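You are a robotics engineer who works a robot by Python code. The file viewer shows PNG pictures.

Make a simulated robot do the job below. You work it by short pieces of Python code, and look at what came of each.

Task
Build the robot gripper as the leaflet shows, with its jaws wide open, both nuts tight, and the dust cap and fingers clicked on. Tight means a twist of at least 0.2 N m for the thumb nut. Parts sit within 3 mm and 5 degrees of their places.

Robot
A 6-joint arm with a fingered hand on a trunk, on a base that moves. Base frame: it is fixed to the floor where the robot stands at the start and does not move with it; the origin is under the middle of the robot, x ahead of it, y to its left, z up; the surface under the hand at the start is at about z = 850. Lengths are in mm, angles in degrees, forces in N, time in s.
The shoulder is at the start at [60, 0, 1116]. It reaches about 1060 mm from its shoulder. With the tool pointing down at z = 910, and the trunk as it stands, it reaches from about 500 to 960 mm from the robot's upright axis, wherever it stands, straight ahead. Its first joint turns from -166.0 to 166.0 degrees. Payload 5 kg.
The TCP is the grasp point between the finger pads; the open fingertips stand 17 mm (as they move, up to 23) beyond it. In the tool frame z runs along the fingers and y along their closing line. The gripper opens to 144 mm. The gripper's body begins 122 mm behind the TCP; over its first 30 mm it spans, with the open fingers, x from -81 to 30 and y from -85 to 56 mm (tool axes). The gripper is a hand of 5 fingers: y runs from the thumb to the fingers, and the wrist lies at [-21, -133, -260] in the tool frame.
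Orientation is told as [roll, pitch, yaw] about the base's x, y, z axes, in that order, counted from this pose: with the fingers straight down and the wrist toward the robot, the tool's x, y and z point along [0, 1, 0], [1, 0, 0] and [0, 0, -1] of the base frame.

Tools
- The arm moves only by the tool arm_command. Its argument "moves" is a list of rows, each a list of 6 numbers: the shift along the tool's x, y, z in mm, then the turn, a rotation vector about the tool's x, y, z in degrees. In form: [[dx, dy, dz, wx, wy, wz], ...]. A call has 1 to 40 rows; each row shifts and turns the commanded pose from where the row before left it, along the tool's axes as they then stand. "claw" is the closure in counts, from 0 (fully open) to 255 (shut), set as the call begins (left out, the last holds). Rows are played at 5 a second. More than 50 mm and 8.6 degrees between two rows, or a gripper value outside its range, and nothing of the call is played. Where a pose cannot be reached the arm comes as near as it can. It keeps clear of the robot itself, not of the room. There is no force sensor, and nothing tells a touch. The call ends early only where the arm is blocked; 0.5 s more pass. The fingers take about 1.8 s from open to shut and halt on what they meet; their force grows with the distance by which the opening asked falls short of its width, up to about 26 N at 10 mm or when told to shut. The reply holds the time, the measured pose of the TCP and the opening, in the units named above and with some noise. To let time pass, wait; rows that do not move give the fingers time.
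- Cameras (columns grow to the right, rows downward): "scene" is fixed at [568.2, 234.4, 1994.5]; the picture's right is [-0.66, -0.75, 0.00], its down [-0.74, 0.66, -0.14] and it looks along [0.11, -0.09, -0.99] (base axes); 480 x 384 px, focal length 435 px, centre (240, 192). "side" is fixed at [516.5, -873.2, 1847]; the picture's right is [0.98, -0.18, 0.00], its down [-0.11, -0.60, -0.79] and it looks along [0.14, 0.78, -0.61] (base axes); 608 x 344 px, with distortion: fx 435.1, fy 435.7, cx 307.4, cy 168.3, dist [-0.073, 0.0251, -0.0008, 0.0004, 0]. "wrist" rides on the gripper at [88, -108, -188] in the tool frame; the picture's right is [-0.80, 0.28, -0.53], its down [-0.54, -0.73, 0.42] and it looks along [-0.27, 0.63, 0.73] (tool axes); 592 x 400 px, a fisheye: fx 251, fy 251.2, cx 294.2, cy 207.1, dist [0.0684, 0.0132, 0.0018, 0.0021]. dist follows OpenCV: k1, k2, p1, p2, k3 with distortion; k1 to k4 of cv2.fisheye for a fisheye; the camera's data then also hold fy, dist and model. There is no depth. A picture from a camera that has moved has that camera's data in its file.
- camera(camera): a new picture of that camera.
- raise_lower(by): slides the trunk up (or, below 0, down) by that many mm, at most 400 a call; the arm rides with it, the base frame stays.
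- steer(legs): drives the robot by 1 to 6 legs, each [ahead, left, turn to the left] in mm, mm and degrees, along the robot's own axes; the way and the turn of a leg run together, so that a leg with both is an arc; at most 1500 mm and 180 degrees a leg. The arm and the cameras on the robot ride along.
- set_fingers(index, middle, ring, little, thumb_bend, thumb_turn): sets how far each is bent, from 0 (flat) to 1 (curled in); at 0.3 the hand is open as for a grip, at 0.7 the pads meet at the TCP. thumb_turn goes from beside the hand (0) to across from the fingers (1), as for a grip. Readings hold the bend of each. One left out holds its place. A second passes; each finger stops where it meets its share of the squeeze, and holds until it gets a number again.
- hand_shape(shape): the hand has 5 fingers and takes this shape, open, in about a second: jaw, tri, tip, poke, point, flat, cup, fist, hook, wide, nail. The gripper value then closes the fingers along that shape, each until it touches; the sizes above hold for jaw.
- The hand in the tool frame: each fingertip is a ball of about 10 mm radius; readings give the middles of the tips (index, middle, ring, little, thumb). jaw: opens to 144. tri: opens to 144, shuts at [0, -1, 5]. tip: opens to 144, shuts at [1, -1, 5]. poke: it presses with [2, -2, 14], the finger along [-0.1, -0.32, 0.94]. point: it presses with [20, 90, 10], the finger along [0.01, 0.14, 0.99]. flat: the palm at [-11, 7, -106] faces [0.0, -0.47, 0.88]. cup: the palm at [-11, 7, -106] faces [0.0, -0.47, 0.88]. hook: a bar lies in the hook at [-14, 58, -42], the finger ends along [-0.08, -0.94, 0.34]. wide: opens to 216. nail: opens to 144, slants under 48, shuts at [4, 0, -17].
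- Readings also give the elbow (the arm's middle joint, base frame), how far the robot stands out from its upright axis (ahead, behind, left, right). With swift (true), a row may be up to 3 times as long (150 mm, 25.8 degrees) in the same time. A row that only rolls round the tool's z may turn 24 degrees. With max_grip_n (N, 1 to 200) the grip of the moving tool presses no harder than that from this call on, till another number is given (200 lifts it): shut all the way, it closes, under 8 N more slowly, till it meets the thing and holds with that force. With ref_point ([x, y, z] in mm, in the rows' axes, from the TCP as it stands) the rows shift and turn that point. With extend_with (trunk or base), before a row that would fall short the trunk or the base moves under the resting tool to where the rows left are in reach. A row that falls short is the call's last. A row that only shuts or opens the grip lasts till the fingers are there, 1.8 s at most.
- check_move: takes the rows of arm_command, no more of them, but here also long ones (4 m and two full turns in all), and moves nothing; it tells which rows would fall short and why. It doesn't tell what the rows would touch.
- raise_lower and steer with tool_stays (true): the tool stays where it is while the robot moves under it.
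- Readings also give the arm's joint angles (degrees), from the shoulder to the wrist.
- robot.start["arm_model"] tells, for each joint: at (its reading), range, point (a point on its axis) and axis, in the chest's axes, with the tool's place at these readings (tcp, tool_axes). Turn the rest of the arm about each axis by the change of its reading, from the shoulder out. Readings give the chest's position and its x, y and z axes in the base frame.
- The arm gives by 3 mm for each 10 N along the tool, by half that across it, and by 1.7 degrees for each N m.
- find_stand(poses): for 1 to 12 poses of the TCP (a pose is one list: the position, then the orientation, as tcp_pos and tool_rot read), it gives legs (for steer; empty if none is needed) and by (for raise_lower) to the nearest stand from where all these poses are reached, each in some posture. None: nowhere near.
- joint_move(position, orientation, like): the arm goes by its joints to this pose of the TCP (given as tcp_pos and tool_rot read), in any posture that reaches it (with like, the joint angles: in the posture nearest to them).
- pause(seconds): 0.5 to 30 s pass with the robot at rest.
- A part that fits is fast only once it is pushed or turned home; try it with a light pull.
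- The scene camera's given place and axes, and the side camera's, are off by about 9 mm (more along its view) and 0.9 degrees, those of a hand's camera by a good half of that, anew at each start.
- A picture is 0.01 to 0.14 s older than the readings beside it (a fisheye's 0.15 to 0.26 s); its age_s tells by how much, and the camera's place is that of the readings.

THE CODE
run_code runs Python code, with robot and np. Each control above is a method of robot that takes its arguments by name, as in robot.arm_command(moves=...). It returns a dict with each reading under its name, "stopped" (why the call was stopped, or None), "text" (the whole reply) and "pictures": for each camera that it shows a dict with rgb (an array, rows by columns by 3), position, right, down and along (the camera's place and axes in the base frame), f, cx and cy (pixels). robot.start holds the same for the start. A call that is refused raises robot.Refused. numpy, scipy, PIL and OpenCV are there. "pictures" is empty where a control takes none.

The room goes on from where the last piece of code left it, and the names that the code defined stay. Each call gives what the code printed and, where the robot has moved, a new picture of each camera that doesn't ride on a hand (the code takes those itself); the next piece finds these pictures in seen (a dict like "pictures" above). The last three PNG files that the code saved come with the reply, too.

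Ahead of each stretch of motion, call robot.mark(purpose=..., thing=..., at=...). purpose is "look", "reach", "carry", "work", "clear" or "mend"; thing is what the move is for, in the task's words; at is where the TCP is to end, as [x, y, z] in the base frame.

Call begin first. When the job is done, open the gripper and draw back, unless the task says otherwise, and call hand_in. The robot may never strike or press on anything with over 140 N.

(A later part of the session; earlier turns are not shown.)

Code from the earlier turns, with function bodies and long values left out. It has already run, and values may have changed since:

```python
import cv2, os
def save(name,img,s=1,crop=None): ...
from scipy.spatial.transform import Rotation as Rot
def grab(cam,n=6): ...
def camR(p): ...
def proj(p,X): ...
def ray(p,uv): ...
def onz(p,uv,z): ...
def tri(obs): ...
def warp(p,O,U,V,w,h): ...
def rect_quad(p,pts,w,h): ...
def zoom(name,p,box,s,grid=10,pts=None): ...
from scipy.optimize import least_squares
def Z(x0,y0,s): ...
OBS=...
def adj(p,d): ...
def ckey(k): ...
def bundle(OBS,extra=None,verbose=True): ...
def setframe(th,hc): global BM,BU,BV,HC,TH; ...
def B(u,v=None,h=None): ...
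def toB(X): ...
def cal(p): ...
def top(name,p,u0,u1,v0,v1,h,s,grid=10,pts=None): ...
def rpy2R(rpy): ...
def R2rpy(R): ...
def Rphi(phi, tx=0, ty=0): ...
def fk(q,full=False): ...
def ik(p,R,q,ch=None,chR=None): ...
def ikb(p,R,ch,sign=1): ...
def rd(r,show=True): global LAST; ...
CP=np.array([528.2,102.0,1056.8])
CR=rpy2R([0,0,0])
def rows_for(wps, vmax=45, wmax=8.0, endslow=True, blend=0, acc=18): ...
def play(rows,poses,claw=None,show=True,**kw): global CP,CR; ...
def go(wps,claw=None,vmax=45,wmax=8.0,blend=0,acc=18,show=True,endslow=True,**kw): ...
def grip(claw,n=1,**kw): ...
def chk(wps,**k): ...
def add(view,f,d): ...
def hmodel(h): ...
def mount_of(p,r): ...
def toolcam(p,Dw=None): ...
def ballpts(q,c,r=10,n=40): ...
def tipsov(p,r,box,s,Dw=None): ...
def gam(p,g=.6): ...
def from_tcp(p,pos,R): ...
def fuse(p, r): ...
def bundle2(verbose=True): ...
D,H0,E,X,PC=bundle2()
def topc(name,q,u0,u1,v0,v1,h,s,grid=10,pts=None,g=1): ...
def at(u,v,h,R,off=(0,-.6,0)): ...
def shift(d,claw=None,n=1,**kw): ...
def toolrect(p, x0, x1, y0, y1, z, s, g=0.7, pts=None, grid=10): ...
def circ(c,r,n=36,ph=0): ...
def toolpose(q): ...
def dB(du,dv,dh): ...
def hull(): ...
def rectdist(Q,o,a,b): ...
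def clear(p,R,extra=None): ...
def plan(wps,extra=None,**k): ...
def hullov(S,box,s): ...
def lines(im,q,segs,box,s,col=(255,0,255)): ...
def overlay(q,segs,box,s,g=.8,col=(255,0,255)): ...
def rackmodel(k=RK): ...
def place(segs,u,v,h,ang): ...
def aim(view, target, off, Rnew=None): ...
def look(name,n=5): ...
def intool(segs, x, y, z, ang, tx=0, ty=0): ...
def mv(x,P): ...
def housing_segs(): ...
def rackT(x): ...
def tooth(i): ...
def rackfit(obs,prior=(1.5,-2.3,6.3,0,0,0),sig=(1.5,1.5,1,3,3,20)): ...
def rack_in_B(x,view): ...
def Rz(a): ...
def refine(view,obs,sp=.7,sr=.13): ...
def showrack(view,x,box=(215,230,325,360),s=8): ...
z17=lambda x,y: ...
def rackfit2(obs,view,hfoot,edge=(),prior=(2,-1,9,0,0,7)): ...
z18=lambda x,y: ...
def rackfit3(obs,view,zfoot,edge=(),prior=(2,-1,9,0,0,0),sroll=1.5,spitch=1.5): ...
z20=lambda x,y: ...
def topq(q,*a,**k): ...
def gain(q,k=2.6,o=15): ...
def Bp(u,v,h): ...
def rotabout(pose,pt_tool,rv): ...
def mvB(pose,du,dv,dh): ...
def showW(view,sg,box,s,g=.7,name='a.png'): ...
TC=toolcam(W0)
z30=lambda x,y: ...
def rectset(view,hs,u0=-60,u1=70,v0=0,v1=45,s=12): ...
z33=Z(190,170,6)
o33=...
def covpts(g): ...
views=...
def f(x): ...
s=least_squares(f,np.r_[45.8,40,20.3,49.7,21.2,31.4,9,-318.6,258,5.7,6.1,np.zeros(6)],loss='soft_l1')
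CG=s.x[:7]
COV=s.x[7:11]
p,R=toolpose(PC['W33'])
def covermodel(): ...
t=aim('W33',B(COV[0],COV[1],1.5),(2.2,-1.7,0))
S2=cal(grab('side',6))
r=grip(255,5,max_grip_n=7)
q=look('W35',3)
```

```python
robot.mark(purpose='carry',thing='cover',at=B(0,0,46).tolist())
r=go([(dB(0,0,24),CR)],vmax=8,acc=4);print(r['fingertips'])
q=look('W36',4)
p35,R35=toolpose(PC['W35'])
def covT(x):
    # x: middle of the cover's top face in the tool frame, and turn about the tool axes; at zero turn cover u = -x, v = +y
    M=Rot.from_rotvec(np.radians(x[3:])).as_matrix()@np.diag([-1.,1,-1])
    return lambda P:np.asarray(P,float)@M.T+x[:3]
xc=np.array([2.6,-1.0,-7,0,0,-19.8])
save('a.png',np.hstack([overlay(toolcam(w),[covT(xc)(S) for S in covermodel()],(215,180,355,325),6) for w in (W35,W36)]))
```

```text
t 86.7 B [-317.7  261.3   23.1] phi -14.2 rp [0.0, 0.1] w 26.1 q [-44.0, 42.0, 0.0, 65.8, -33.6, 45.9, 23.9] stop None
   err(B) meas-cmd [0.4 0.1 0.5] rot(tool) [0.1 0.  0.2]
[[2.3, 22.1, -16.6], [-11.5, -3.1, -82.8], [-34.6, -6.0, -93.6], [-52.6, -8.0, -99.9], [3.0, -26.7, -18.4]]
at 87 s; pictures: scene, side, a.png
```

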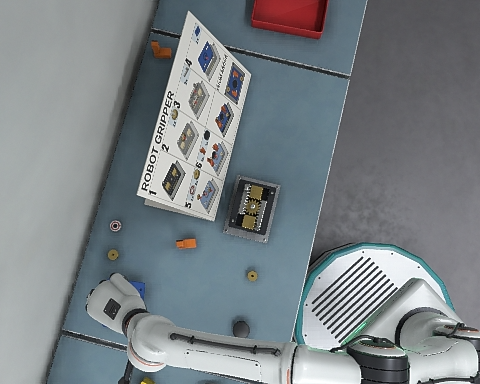

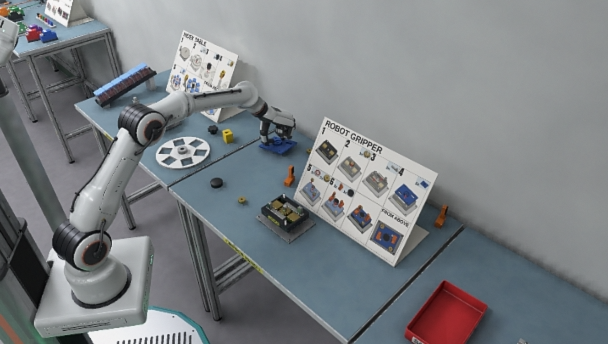

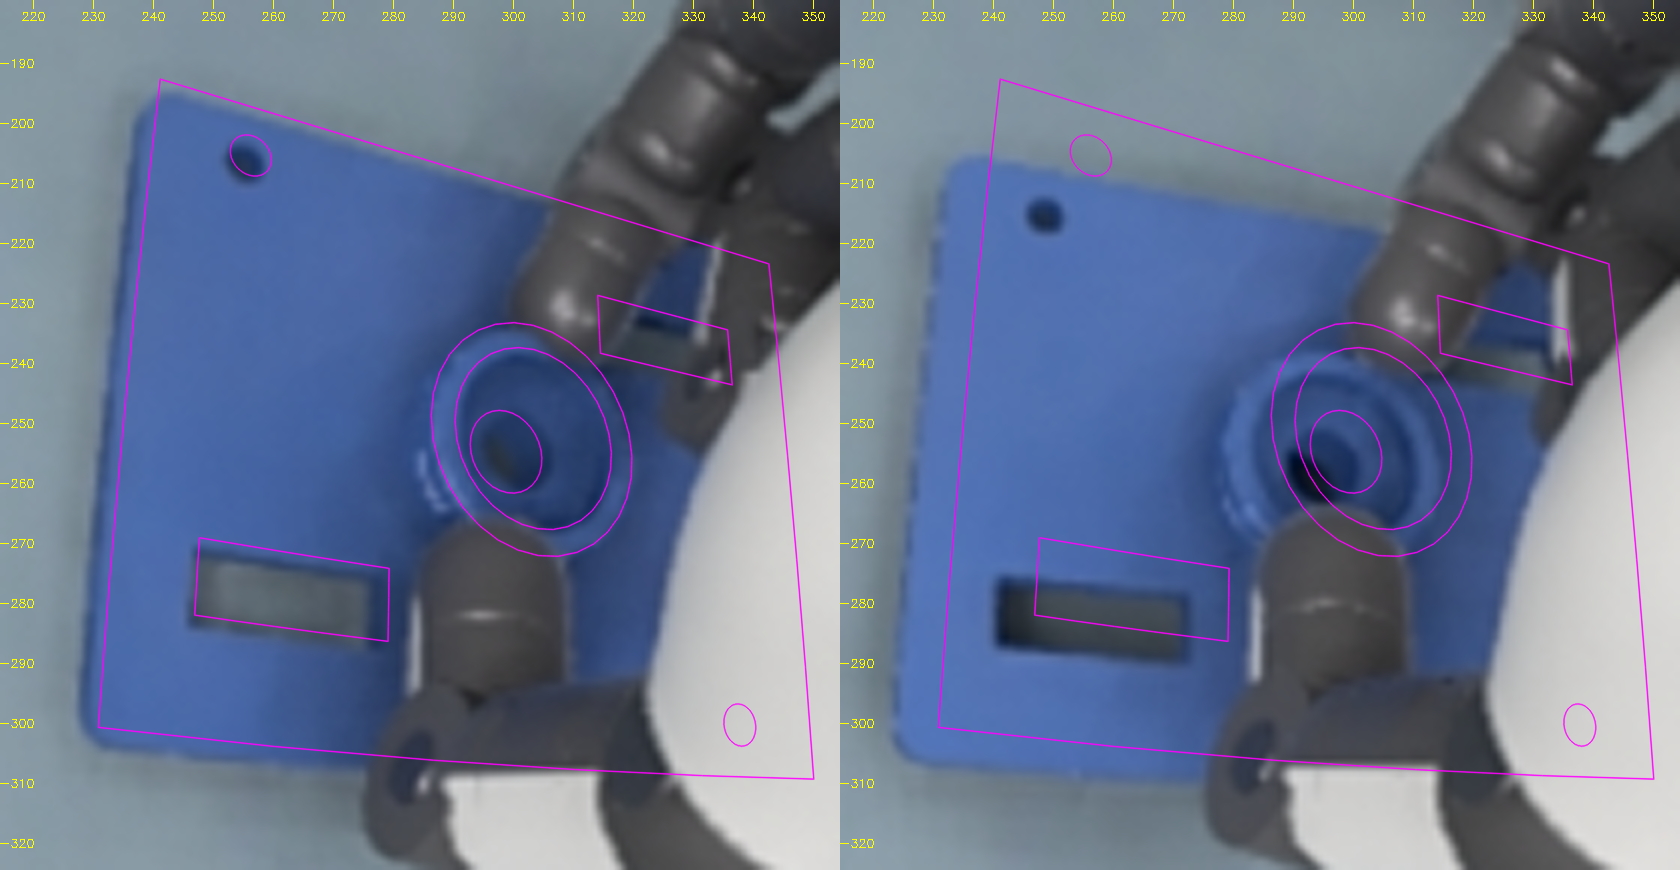

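```python
z36=lambda x,y:Z(215,180,6)(x-840,y)
def covfit(o,x0,verbose=True):
    cp=covpts(CG);P=np.array([cp[k] if isinstance(k,str) else k for k in o]);UV=np.array(list(o.values()))
    s=least_squares(lambda x:((proj(TC,covT(x)(P))-UV)/.35).ravel(),x0,loss='soft_l1')
    if verbose:print('cover in tool',s.x,'sd',np.sqrt(np.diag(np.linalg.inv(s.jac.T@s.jac))),'res',np.abs(s.fun).max()*.35)
    return s.x
xc=covfit({k:z36(*p) for k,p in dict(covLB=(1045,216),sl8=(997,574),sl5=(1192,592),sl6=(1191,667),sl7=(995,648),boss=(1341,462)).items()},xc)
p,R=toolpose(PC['W36'])
print(toB(covT(xc)(np.array([(62,48,-4),(-62,48,-4),(-62,-48,-4),(62,-48,-4),(0,0,0)]))@R.T+p))
S2=cal(grab('side',5))
save('a.png',np.hstack([overlay(toolcam(W36),[covT(xc)(S) for S in covermodel()],(215,180,355,325),6),cv2.resize(overlay(S2,[covT(xc)(S)@R.T+p for S in covermodel()],(250,115,305,170),15),(870,870))]))
```

```text
cover in tool [  2.3  -3.7   0.9   2.4  -9.5 -19.3] sd [0.5 1.  1.8 1.5 1.5 0.5] res 0.9928902744453012
[[-262.3  311.7   24.6]
 [-384.3  299.8    5.6]
 [-376.   204.4   12.5]
 [-254.1  216.3   31.5]
 [-319.8  258.3   22.5]]
at 87 s; pictures: a.png
```

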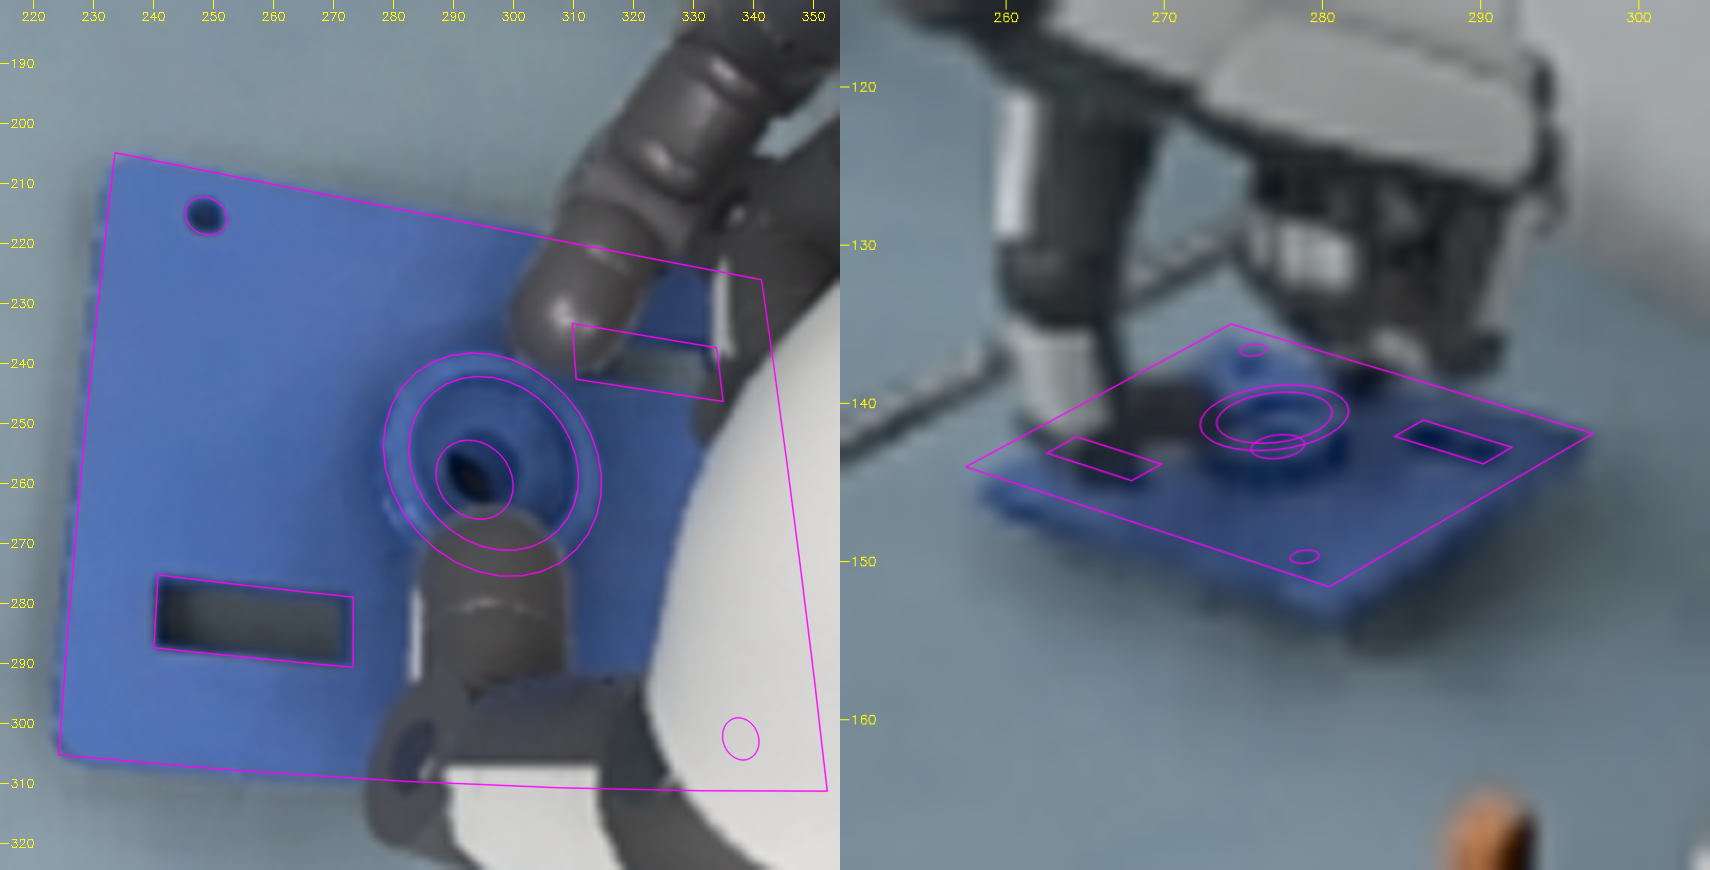

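```python
robot.mark(purpose='mend',thing='cover',at=B(-318,260,20).tolist())
r=go([(dB(0,0,-18),CR)],vmax=6,acc=4)
r=grip(160)
R=Rphi(5.8)
r=go([(dB(0,0,25),CR),at(-319.5,259.5,60,R,(0,0,0))],vmax=25,acc=12,blend=8)
r=robot.hand_shape(shape='tri');rd(r);print(r['fingertips'],r['bend'])
r=go([at(-319.5,259.5,45,R,(0,0,0))],claw=150,vmax=4,acc=4);print(r['fingertips'],r['bend'])
```

```text
t 87.6 B [-317.7  262.     8.8] phi -14.0 rp [0.1, 0.1] w 26.3 q [-44.0, 42.7, 0.0, 66.7, -33.8, 43.9, 25.4] stop None
   err(B) meas-cmd [0.5 0.8 4.2] rot(tool) [ 0.1  0.1 -0. ]
t 89.1 B [-317.2  262.5    5. ] phi -14.0 rp [0.0, 0.2] w 53.3 q [-44.0, 42.9, 0.0, 66.8, -33.8, 43.7, 25.6] stop None
   err(B) meas-cmd [0.9 1.4 0.4] rot(tool) [ 0.2 -0.  -0. ]
   tips [1.3, 36.8, -11.4] [0.2, -37.7, -11.2] bend [0.62, 0.93, 0.96, 0.98, 0.48, 1.0]
t 90.5 B [-317.9  260.2   59.8] phi 6.1 rp [-0.2, 0.0] w 53.5 q [-40.1, 40.0, 0.0, 63.8, -11.2, 45.5, -13.2] stop None
   err(B) meas-cmd [ 1.6  0.7 -0.2] rot(tool) [-0.  -0.2 -0.3]
t 91.4 B [-317.8  260.3   59.6] phi 5.9 rp [0.0, 0.0] w 131.8 q [-40.1, 40.0, 0.0, 63.8, -11.0, 45.5, -13.1] stop None
[[11.0, 78.2, 6.2], [-11.8, 74.0, 4.6], [-34.3, -9.6, -79.2], [-52.7, -12.3, -88.1], [2.2, -81.2, 2.9]] [0.32, 0.35, 0.95, 0.96, 0.33, 0.97]
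t 92.8 B [-318.6  259.4   44.5] phi 5.9 rp [0.0, 0.1] w 69.3 q [-40.1, 40.6, 0.0, 65.1, -10.4, 43.3, -12.5] stop None
   err(B) meas-cmd [ 0.9 -0.1 -0.5] rot(tool) [ 0.1 -0.  -0.1]
[[11.7, 43.5, 6.0], [-12.1, 41.4, 5.5], [-34.3, -9.6, -79.2], [-52.7, -12.3, -88.1], [-0.3, -44.1, 3.8]] [0.51, 0.53, 0.95, 0.96, 0.5, 1.0]
at 93 s; pictures: scene, side
```

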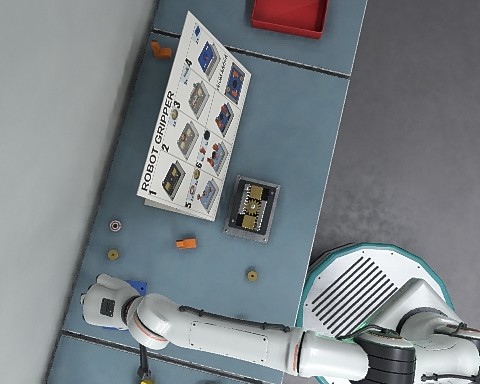

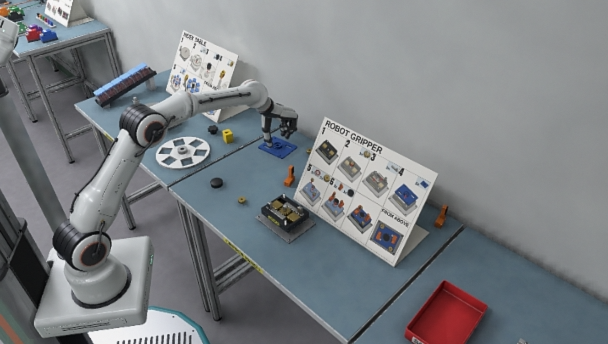

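```python
q=look('W37',4)
im=overlay(q,place(covermodel(),*COV),(190,170,380,350),6)
for i in (0,1,4):
    for u,v in ballpts(TC,LAST['fingertips'][i]):cv2.circle(im,(int((u-190+.5)*6),int((v-170+.5)*6)),1,(0,255,255),-1)
save('a.png',im)
```

```text
at 93 s; pictures: a.png
```

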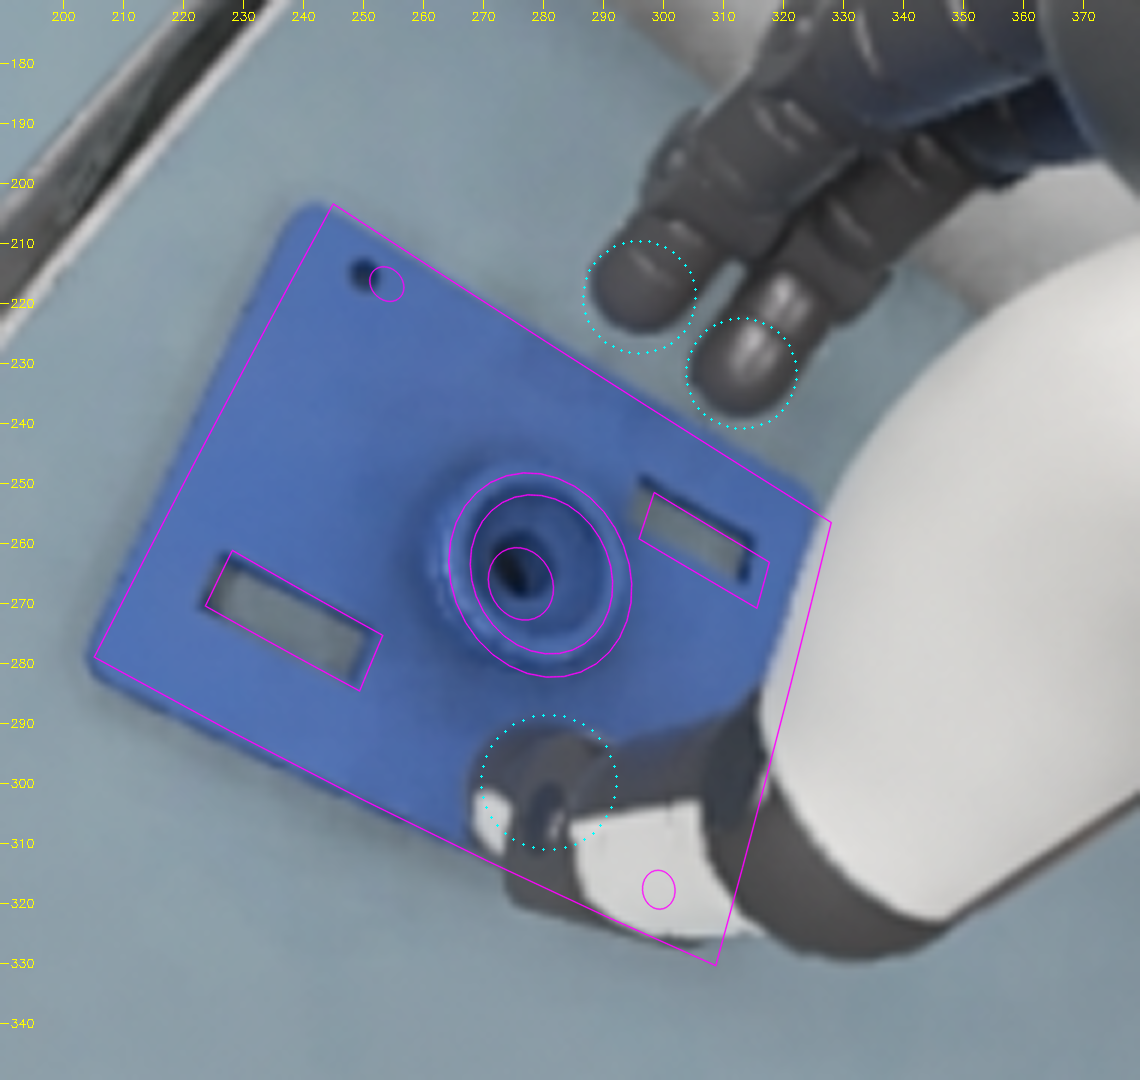

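```python
z37=Z(190,170,6)
o={k:z37(*p) for k,p in dict(covLB=(365,275),sl4=(640,475),sl1=(757,540),sl2=(747,585),sl8=(223,552),sl5=(374,630),sl6=(353,687),sl7=(197,607),boss=(530,565)).items()}
xc=covfit(o,np.array([0,0,38,0,0,0.]))
def covflat(o,z,x0):
    cp=covpts(CG);P=np.array([cp[k] for k in o]);UV=np.array(list(o.values()))
    s=least_squares(lambda x:((proj(TC,covT(np.array([x[0],x[1],z,0,0,x[2]]))(P))-UV)/.35).ravel(),x0,loss='soft_l1');print(s.x,np.abs(s.fun).max()*.35);return s.x
xf=covflat(o,38.7,[0,0,0])
```

```text
cover in tool [ 3.4  0.5 40.3 -0.8  0.1 -2.4] sd [0.6 0.8 1.6 1.  0.6 0.2] res 0.48586183999793775
[ 3.9 -0.2 -2.4] 0.6116203149028365
at 93 s; pictures: none, as the robot has not moved
```

```python
R1=CR@Rot.from_rotvec(np.radians([0,0,-2.4])).as_matrix()
p1=CP+CR@np.array([3.9,-1.2,8]);p2=CP+CR@np.array([3.9,-1.2,23.5])
r=go([(p1,R1),(p2,R1)],claw=160,vmax=6,acc=4);print(r['fingertips'])
q=look('W38',3)
im=overlay(toolcam(W38),[covT(np.array([0,1,LAST['tcp_pos'][2]-855.8,0,0,0]))(S) for S in covermodel()],(200,170,380,350),6)
save('a.png',im)
```

```text
t 94.4 B [-322.1  257.6   22.3] phi 8.3 rp [0.0, 0.2] w 51.0 q [-40.0, 41.4, 0.0, 66.8, -7.1, 40.5, -15.8] stop None
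   err(B) meas-cmd [ 1.1 -0.3  0.8] rot(tool) [ 0.2 -0.  -0.1]
[[12.3, 37.8, 6.2], [-12.0, 37.1, 6.5], [-34.3, -9.6, -79.2], [-52.7, -12.3, -88.1], [0.4, -37.0, 5.0]]
at 94 s; pictures: scene, side, a.png
```

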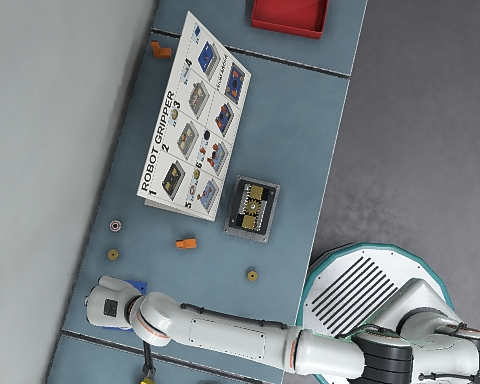

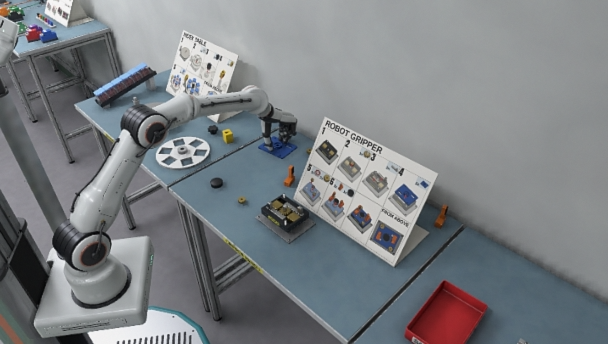

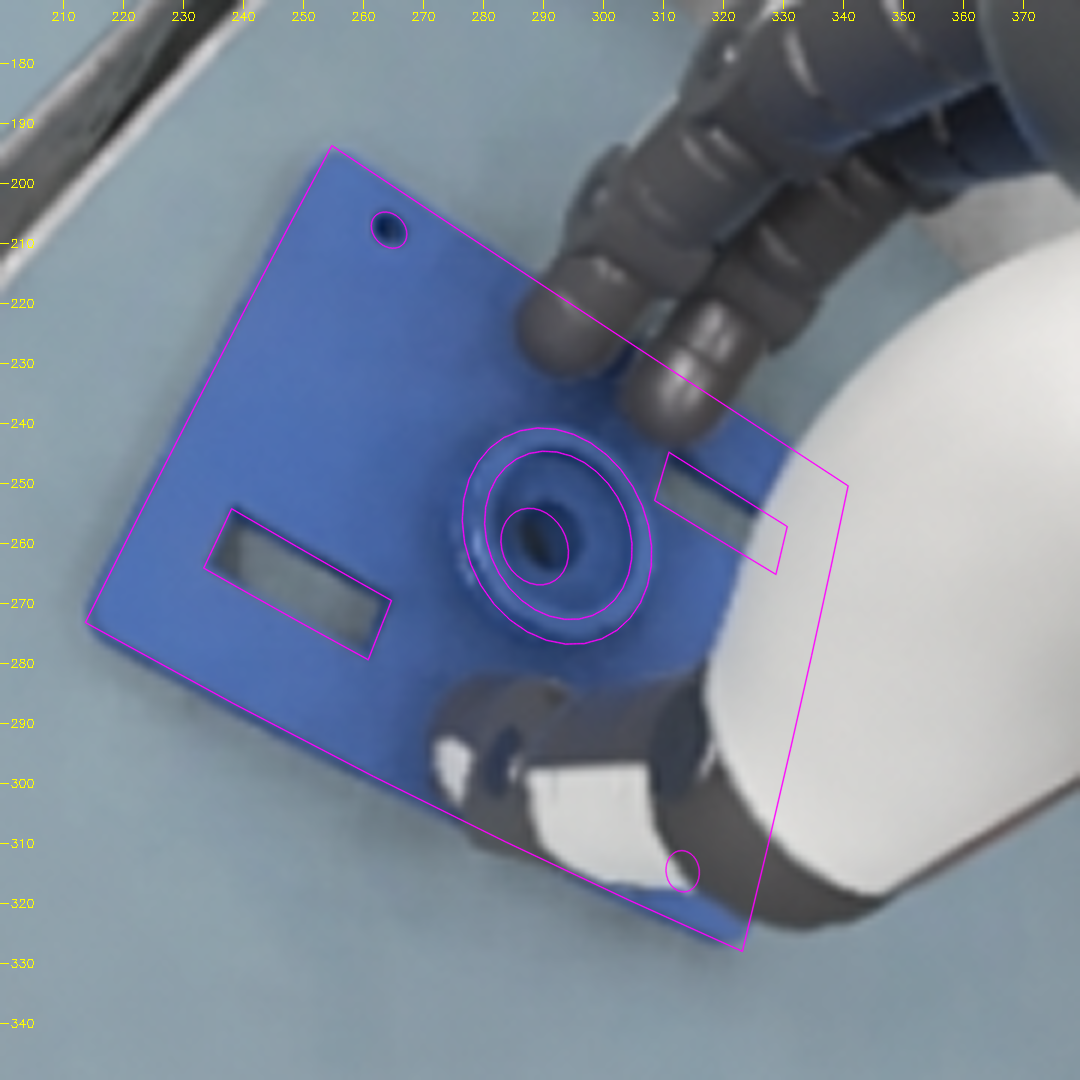

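```python
r=grip(255,6,max_grip_n=12);print(r['fingertips'])
q=look('W39',3)
robot.mark(purpose='carry',thing='cover',at=B(0,0,68).tolist())
r=go([(dB(0,0,24),CR)],vmax=8,acc=4);print(r['fingertips'])
q=look('W40',3)
xc=np.array([0,1,16.5,0,0,0])
save('a.png',np.hstack([overlay(toolcam(w),[covT(xc)(S) for S in covermodel()],(205,180,350,335),6) for w in (W39,W40)]))
```

```text
t 96.1 B [-324.   257.7   21.9] phi 8.4 rp [0.0, 0.2] w 25.8 q [-40.0, 41.4, 0.0, 66.8, -7.0, 40.5, -15.8] stop None
   err(B) meas-cmd [-0.8 -0.2  0.4] rot(tool) [ 0.2 -0.  -0.2]
   tips [13.3, 20.3, 5.8] [-0.2, -24.5, 4.6] bend [0.64, 0.62, 0.98, 1.0, 0.63, 1.0]
[[13.3, 20.3, 5.8], [-12.6, 23.8, 6.3], [-34.1, -10.4, -84.7], [-51.3, -11.0, -94.2], [-0.2, -24.5, 4.6]]
t 97.4 B [-322.1  257.8   44.4] phi 8.3 rp [0.0, 0.3] w 12.9 q [-40.0, 40.6, 0.0, 65.0, -8.1, 43.7, -16.5] stop None
   err(B) meas-cmd [ 1.2 -0.1 -1.1] rot(tool) [ 0.3 -0.  -0.1]
[[13.7, 15.1, 5.3], [-12.0, 16.8, 6.8], [-35.2, -10.7, -78.8], [-50.8, -12.3, -89.6], [0.2, -17.3, 3.5]]
at 98 s; pictures: scene, side, a.png
```

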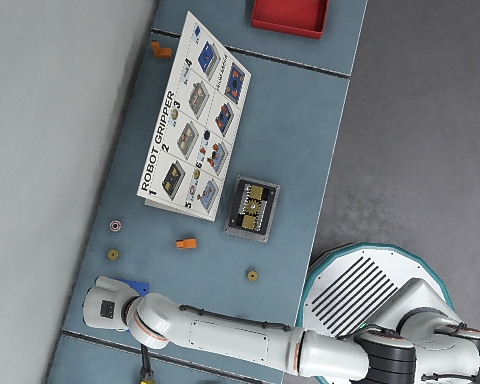

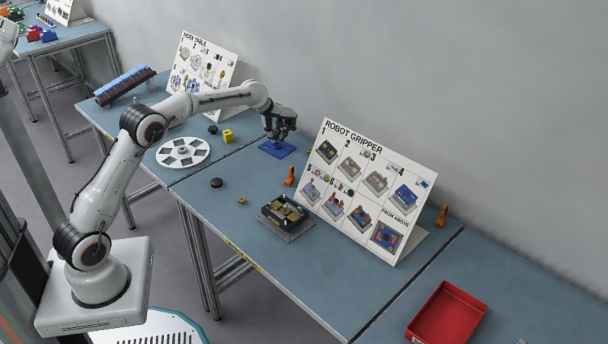

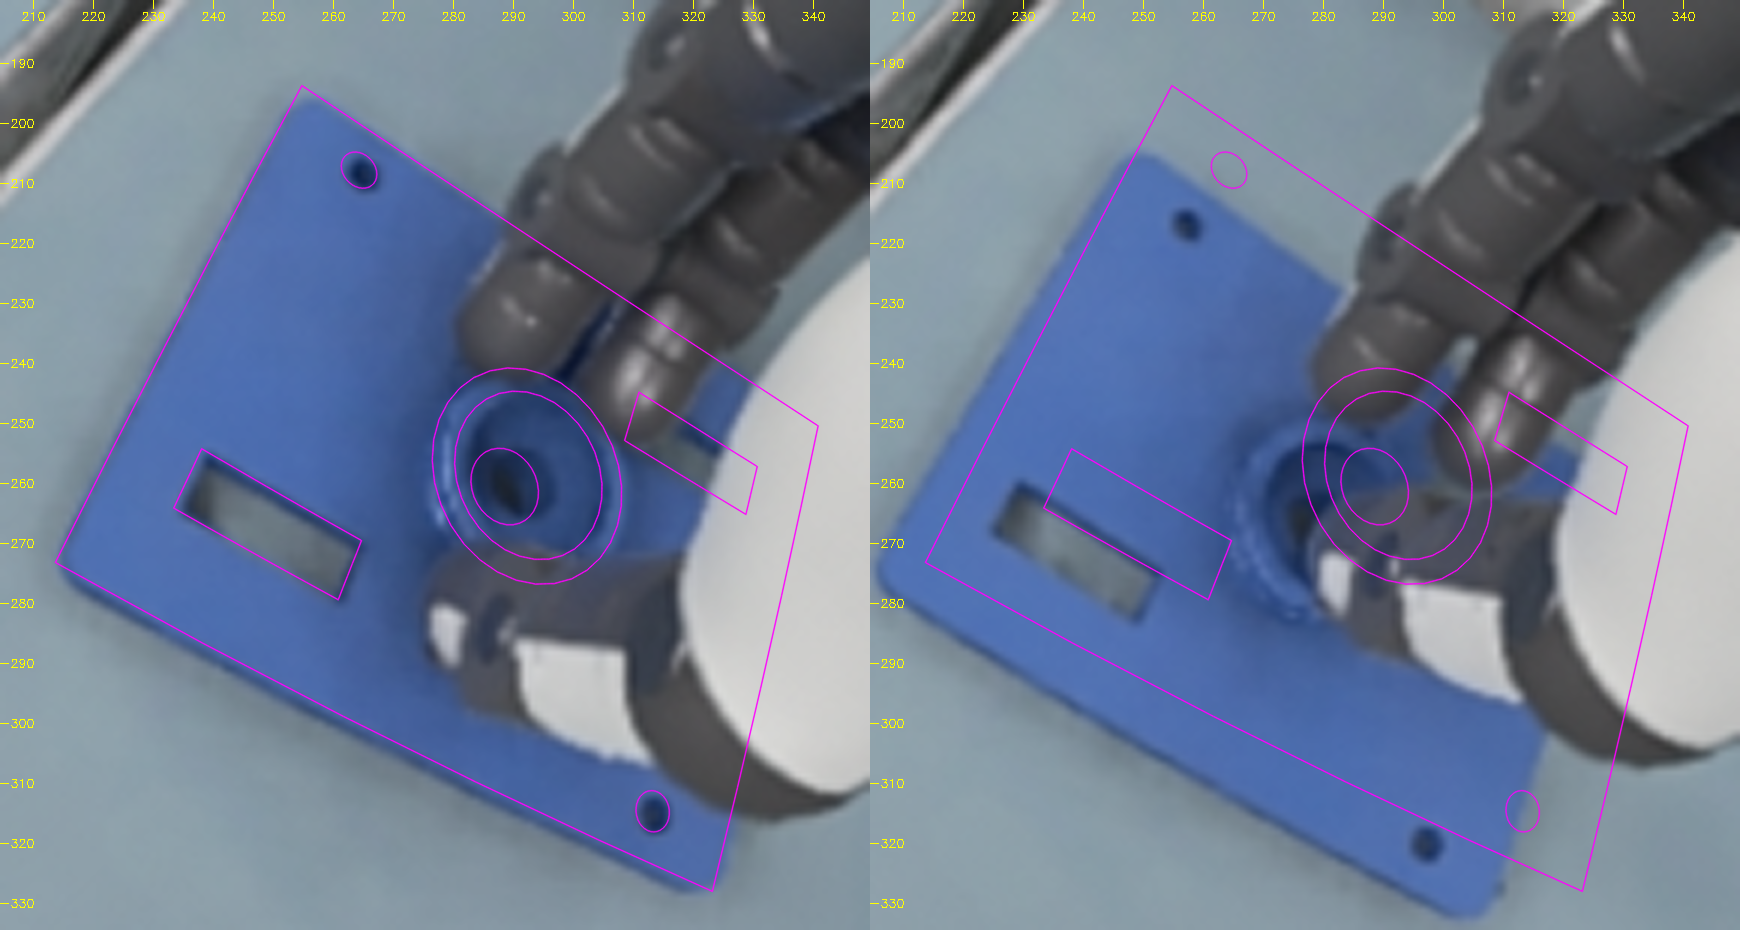

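```python
z40=lambda x,y:Z(205,180,6)(x-870,y)
o={k:z40(*p) for k,p in dict(covLB=(1187,225),covRF=(1427,845),sl8=(1017,481),sl5=(1164,570),sl6=(1139,626),sl7=(991,533)).items()}
xc=covfit(o,np.array([0,0,38,0,0,0.]))
xf=covflat(o,39.3,[0,0,0])
print(toB(CP),LAST['tcp_pos'])
```

```text
cover in tool [-0.1 -1.7 39.1 -0.2  0.8  3.2] sd [0.5 0.6 1.1 1.  1.  0.3] res 0.4849844701865322
[-0.2 -1.6  3.5] 0.4296540768061164
[-323.3  257.9   45.5] [653.7, 535.8, 894.4]
at 98 s; pictures: none, as the robot has not moved
```

```python
robot.mark(purpose='mend',thing='cover',at=B(-323,256,18).tolist())
R1=CR@Rot.from_rotvec(np.radians([0,0,3.4])).as_matrix()
p1=CP+CR@np.array([-.2,-2.2,4]);p2=CP+CR@np.array([-.2,-2.2,29])
r=go([(p1,R1),(p2,R1)],claw=168,vmax=4,acc=2);print(r['fingertips'])
q=look('W41',3)
save('a.png',overlay(toolcam(W41),[covT(np.array([0,.6,LAST['tcp_pos'][2]-855.6,0,0,0]))(S) for S in covermodel()],(200,170,380,350),6))
```

```text
t 99.7 B [-322.3  255.2   21.7] phi 5.0 rp [0.1, -0.1] w 48.5 q [-40.5, 40.8, 0.0, 68.1, -10.5, 39.4, -9.3] stop None
   err(B) meas-cmd [ 0.5 -0.5  5.2] rot(tool) [-0.1  0.1 -0.2]
[[13.1, 34.3, 4.8], [-12.2, 34.8, 6.3], [-35.4, -10.5, -78.0], [-51.2, -11.5, -87.8], [0.5, -35.9, 3.8]]
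at 100 s; pictures: scene, side, a.png
```

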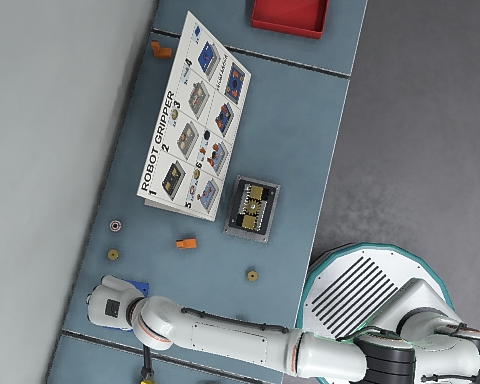

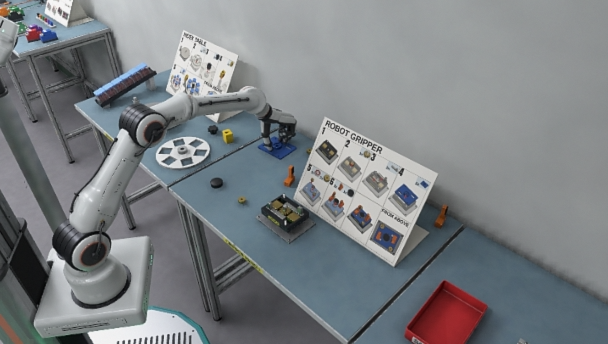

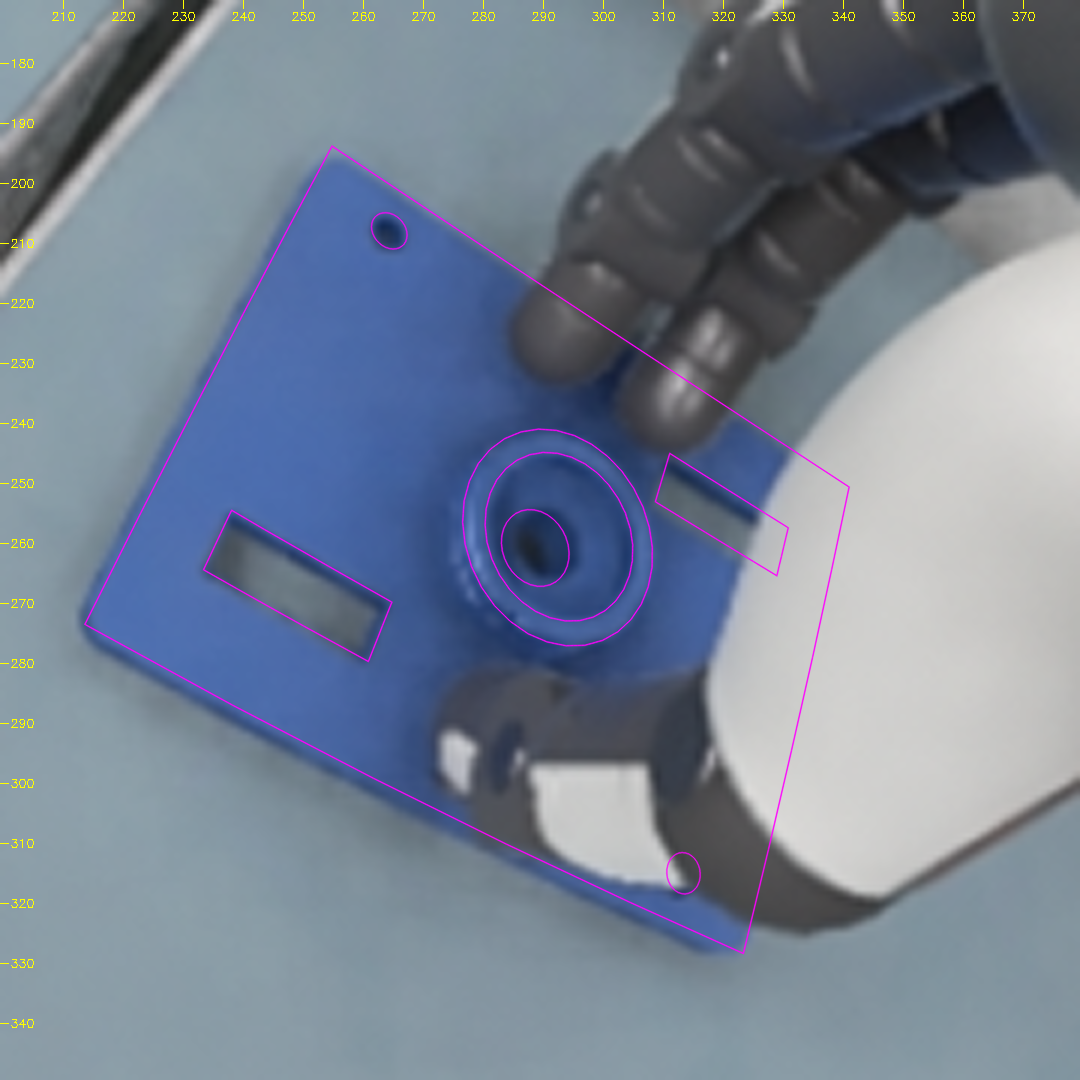

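```python
r=grip(255,7,max_grip_n=8);print(r['fingertips'])
q=look('W42',3)
r=go([(dB(0,0,11),CR)],vmax=2,acc=2);print(r['fingertips'])
q=look('W43',3)
xc=np.array([0,.6,16.1,0,0,0])
save('a.png',np.hstack([overlay(toolcam(w),[covT(xc)(S) for S in covermodel()],(205,180,350,335),6) for w in (W42,W43)]))
```

```text
t 101.6 B [-321.3  254.1   23.4] phi 4.9 rp [0.2, 0.3] w 25.3 q [-40.5, 40.9, 0.0, 67.7, -10.7, 40.3, -9.6] stop None
   err(B) meas-cmd [ 1.5 -1.7  6.9] rot(tool) [ 0.3  0.2 -0.1]
   tips [12.8, 25.8, 6.1] [-0.7, -25.4, 4.9] bend [0.61, 0.6, 0.95, 0.96, 0.64, 1.0]
[[12.8, 25.8, 6.1], [-12.5, 27.1, 6.8], [-35.4, -10.5, -78.0], [-51.2, -11.5, -87.8], [-0.7, -25.4, 4.9]]
t 103.3 B [-322.2  256.3   27.7] phi 5.0 rp [0.1, -0.1] w 26.6 q [-40.6, 40.3, 0.0, 67.9, -10.8, 40.0, -9.4] stop None
   err(B) meas-cmd [0.6 0.5 0.2] rot(tool) [-0.1  0.1 -0.2]
[[11.5, 21.1, 5.3], [-12.0, 23.9, 4.9], [-36.3, -6.7, -92.1], [-51.4, -8.8, -100.1], [-0.4, -18.3, 3.0]]
at 103 s; pictures: scene, side, a.png
```

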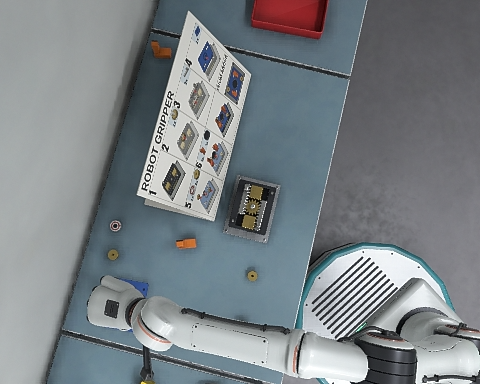

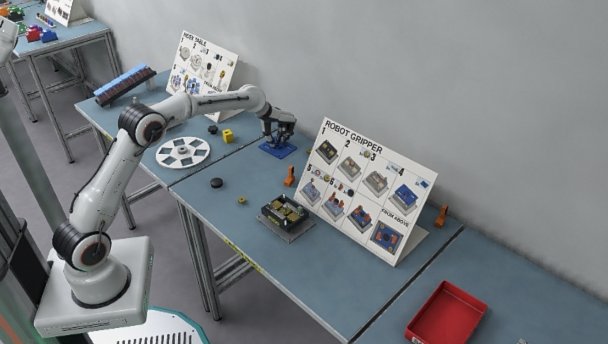

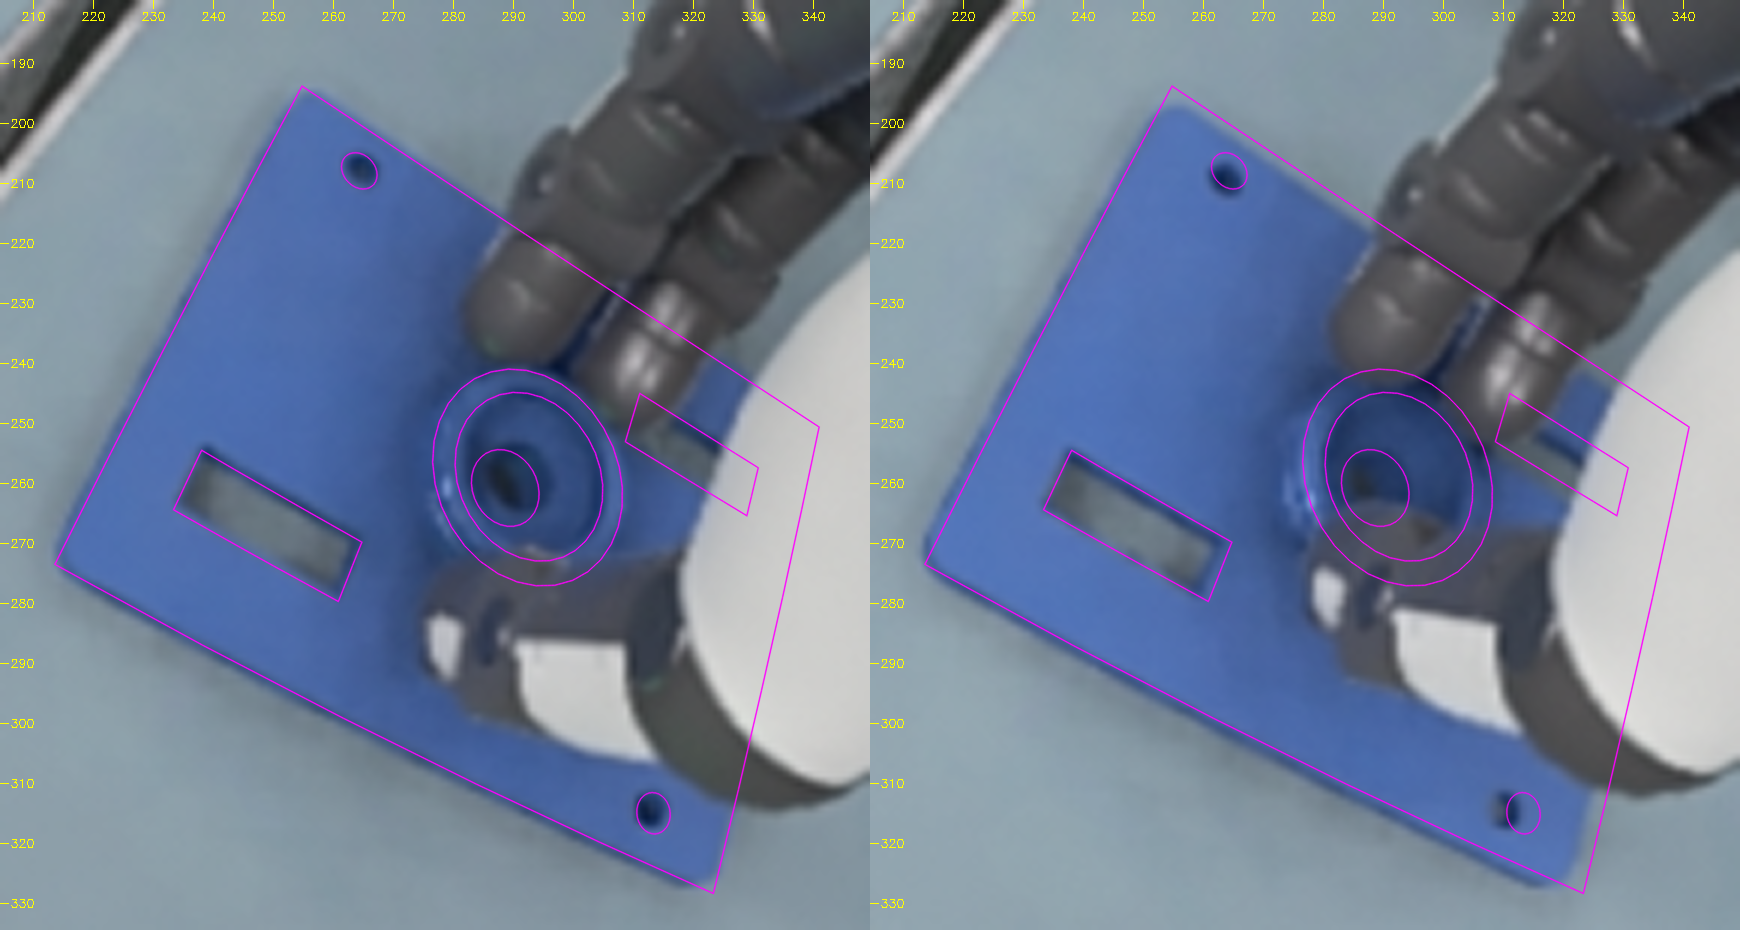

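```python
S1=cal(grab('scene',6));S2=cal(grab('side',6))
topc('a.png',PC['SD'],-800,-100,-260,420,2,1.8,50)
topc('b.png',PC['SC'],-450,-130,-220,20,2,4,20)
topc('c.png',PC['W1'],-450,-130,-220,20,2,4,20)
for nm,uv in dict(leafTR=(954/4-.5,224/4-.5),leafTL=(735/4-.5,122/4-.5)).items():print(nm,toB(onz(PC['SD'],uv,850+264)))
```

```text
leafTR [-638.1  342.2  264. ]
leafTL [-1057.8   345.5   264. ]
at 103 s; pictures: a.png, b.png, c.png
```

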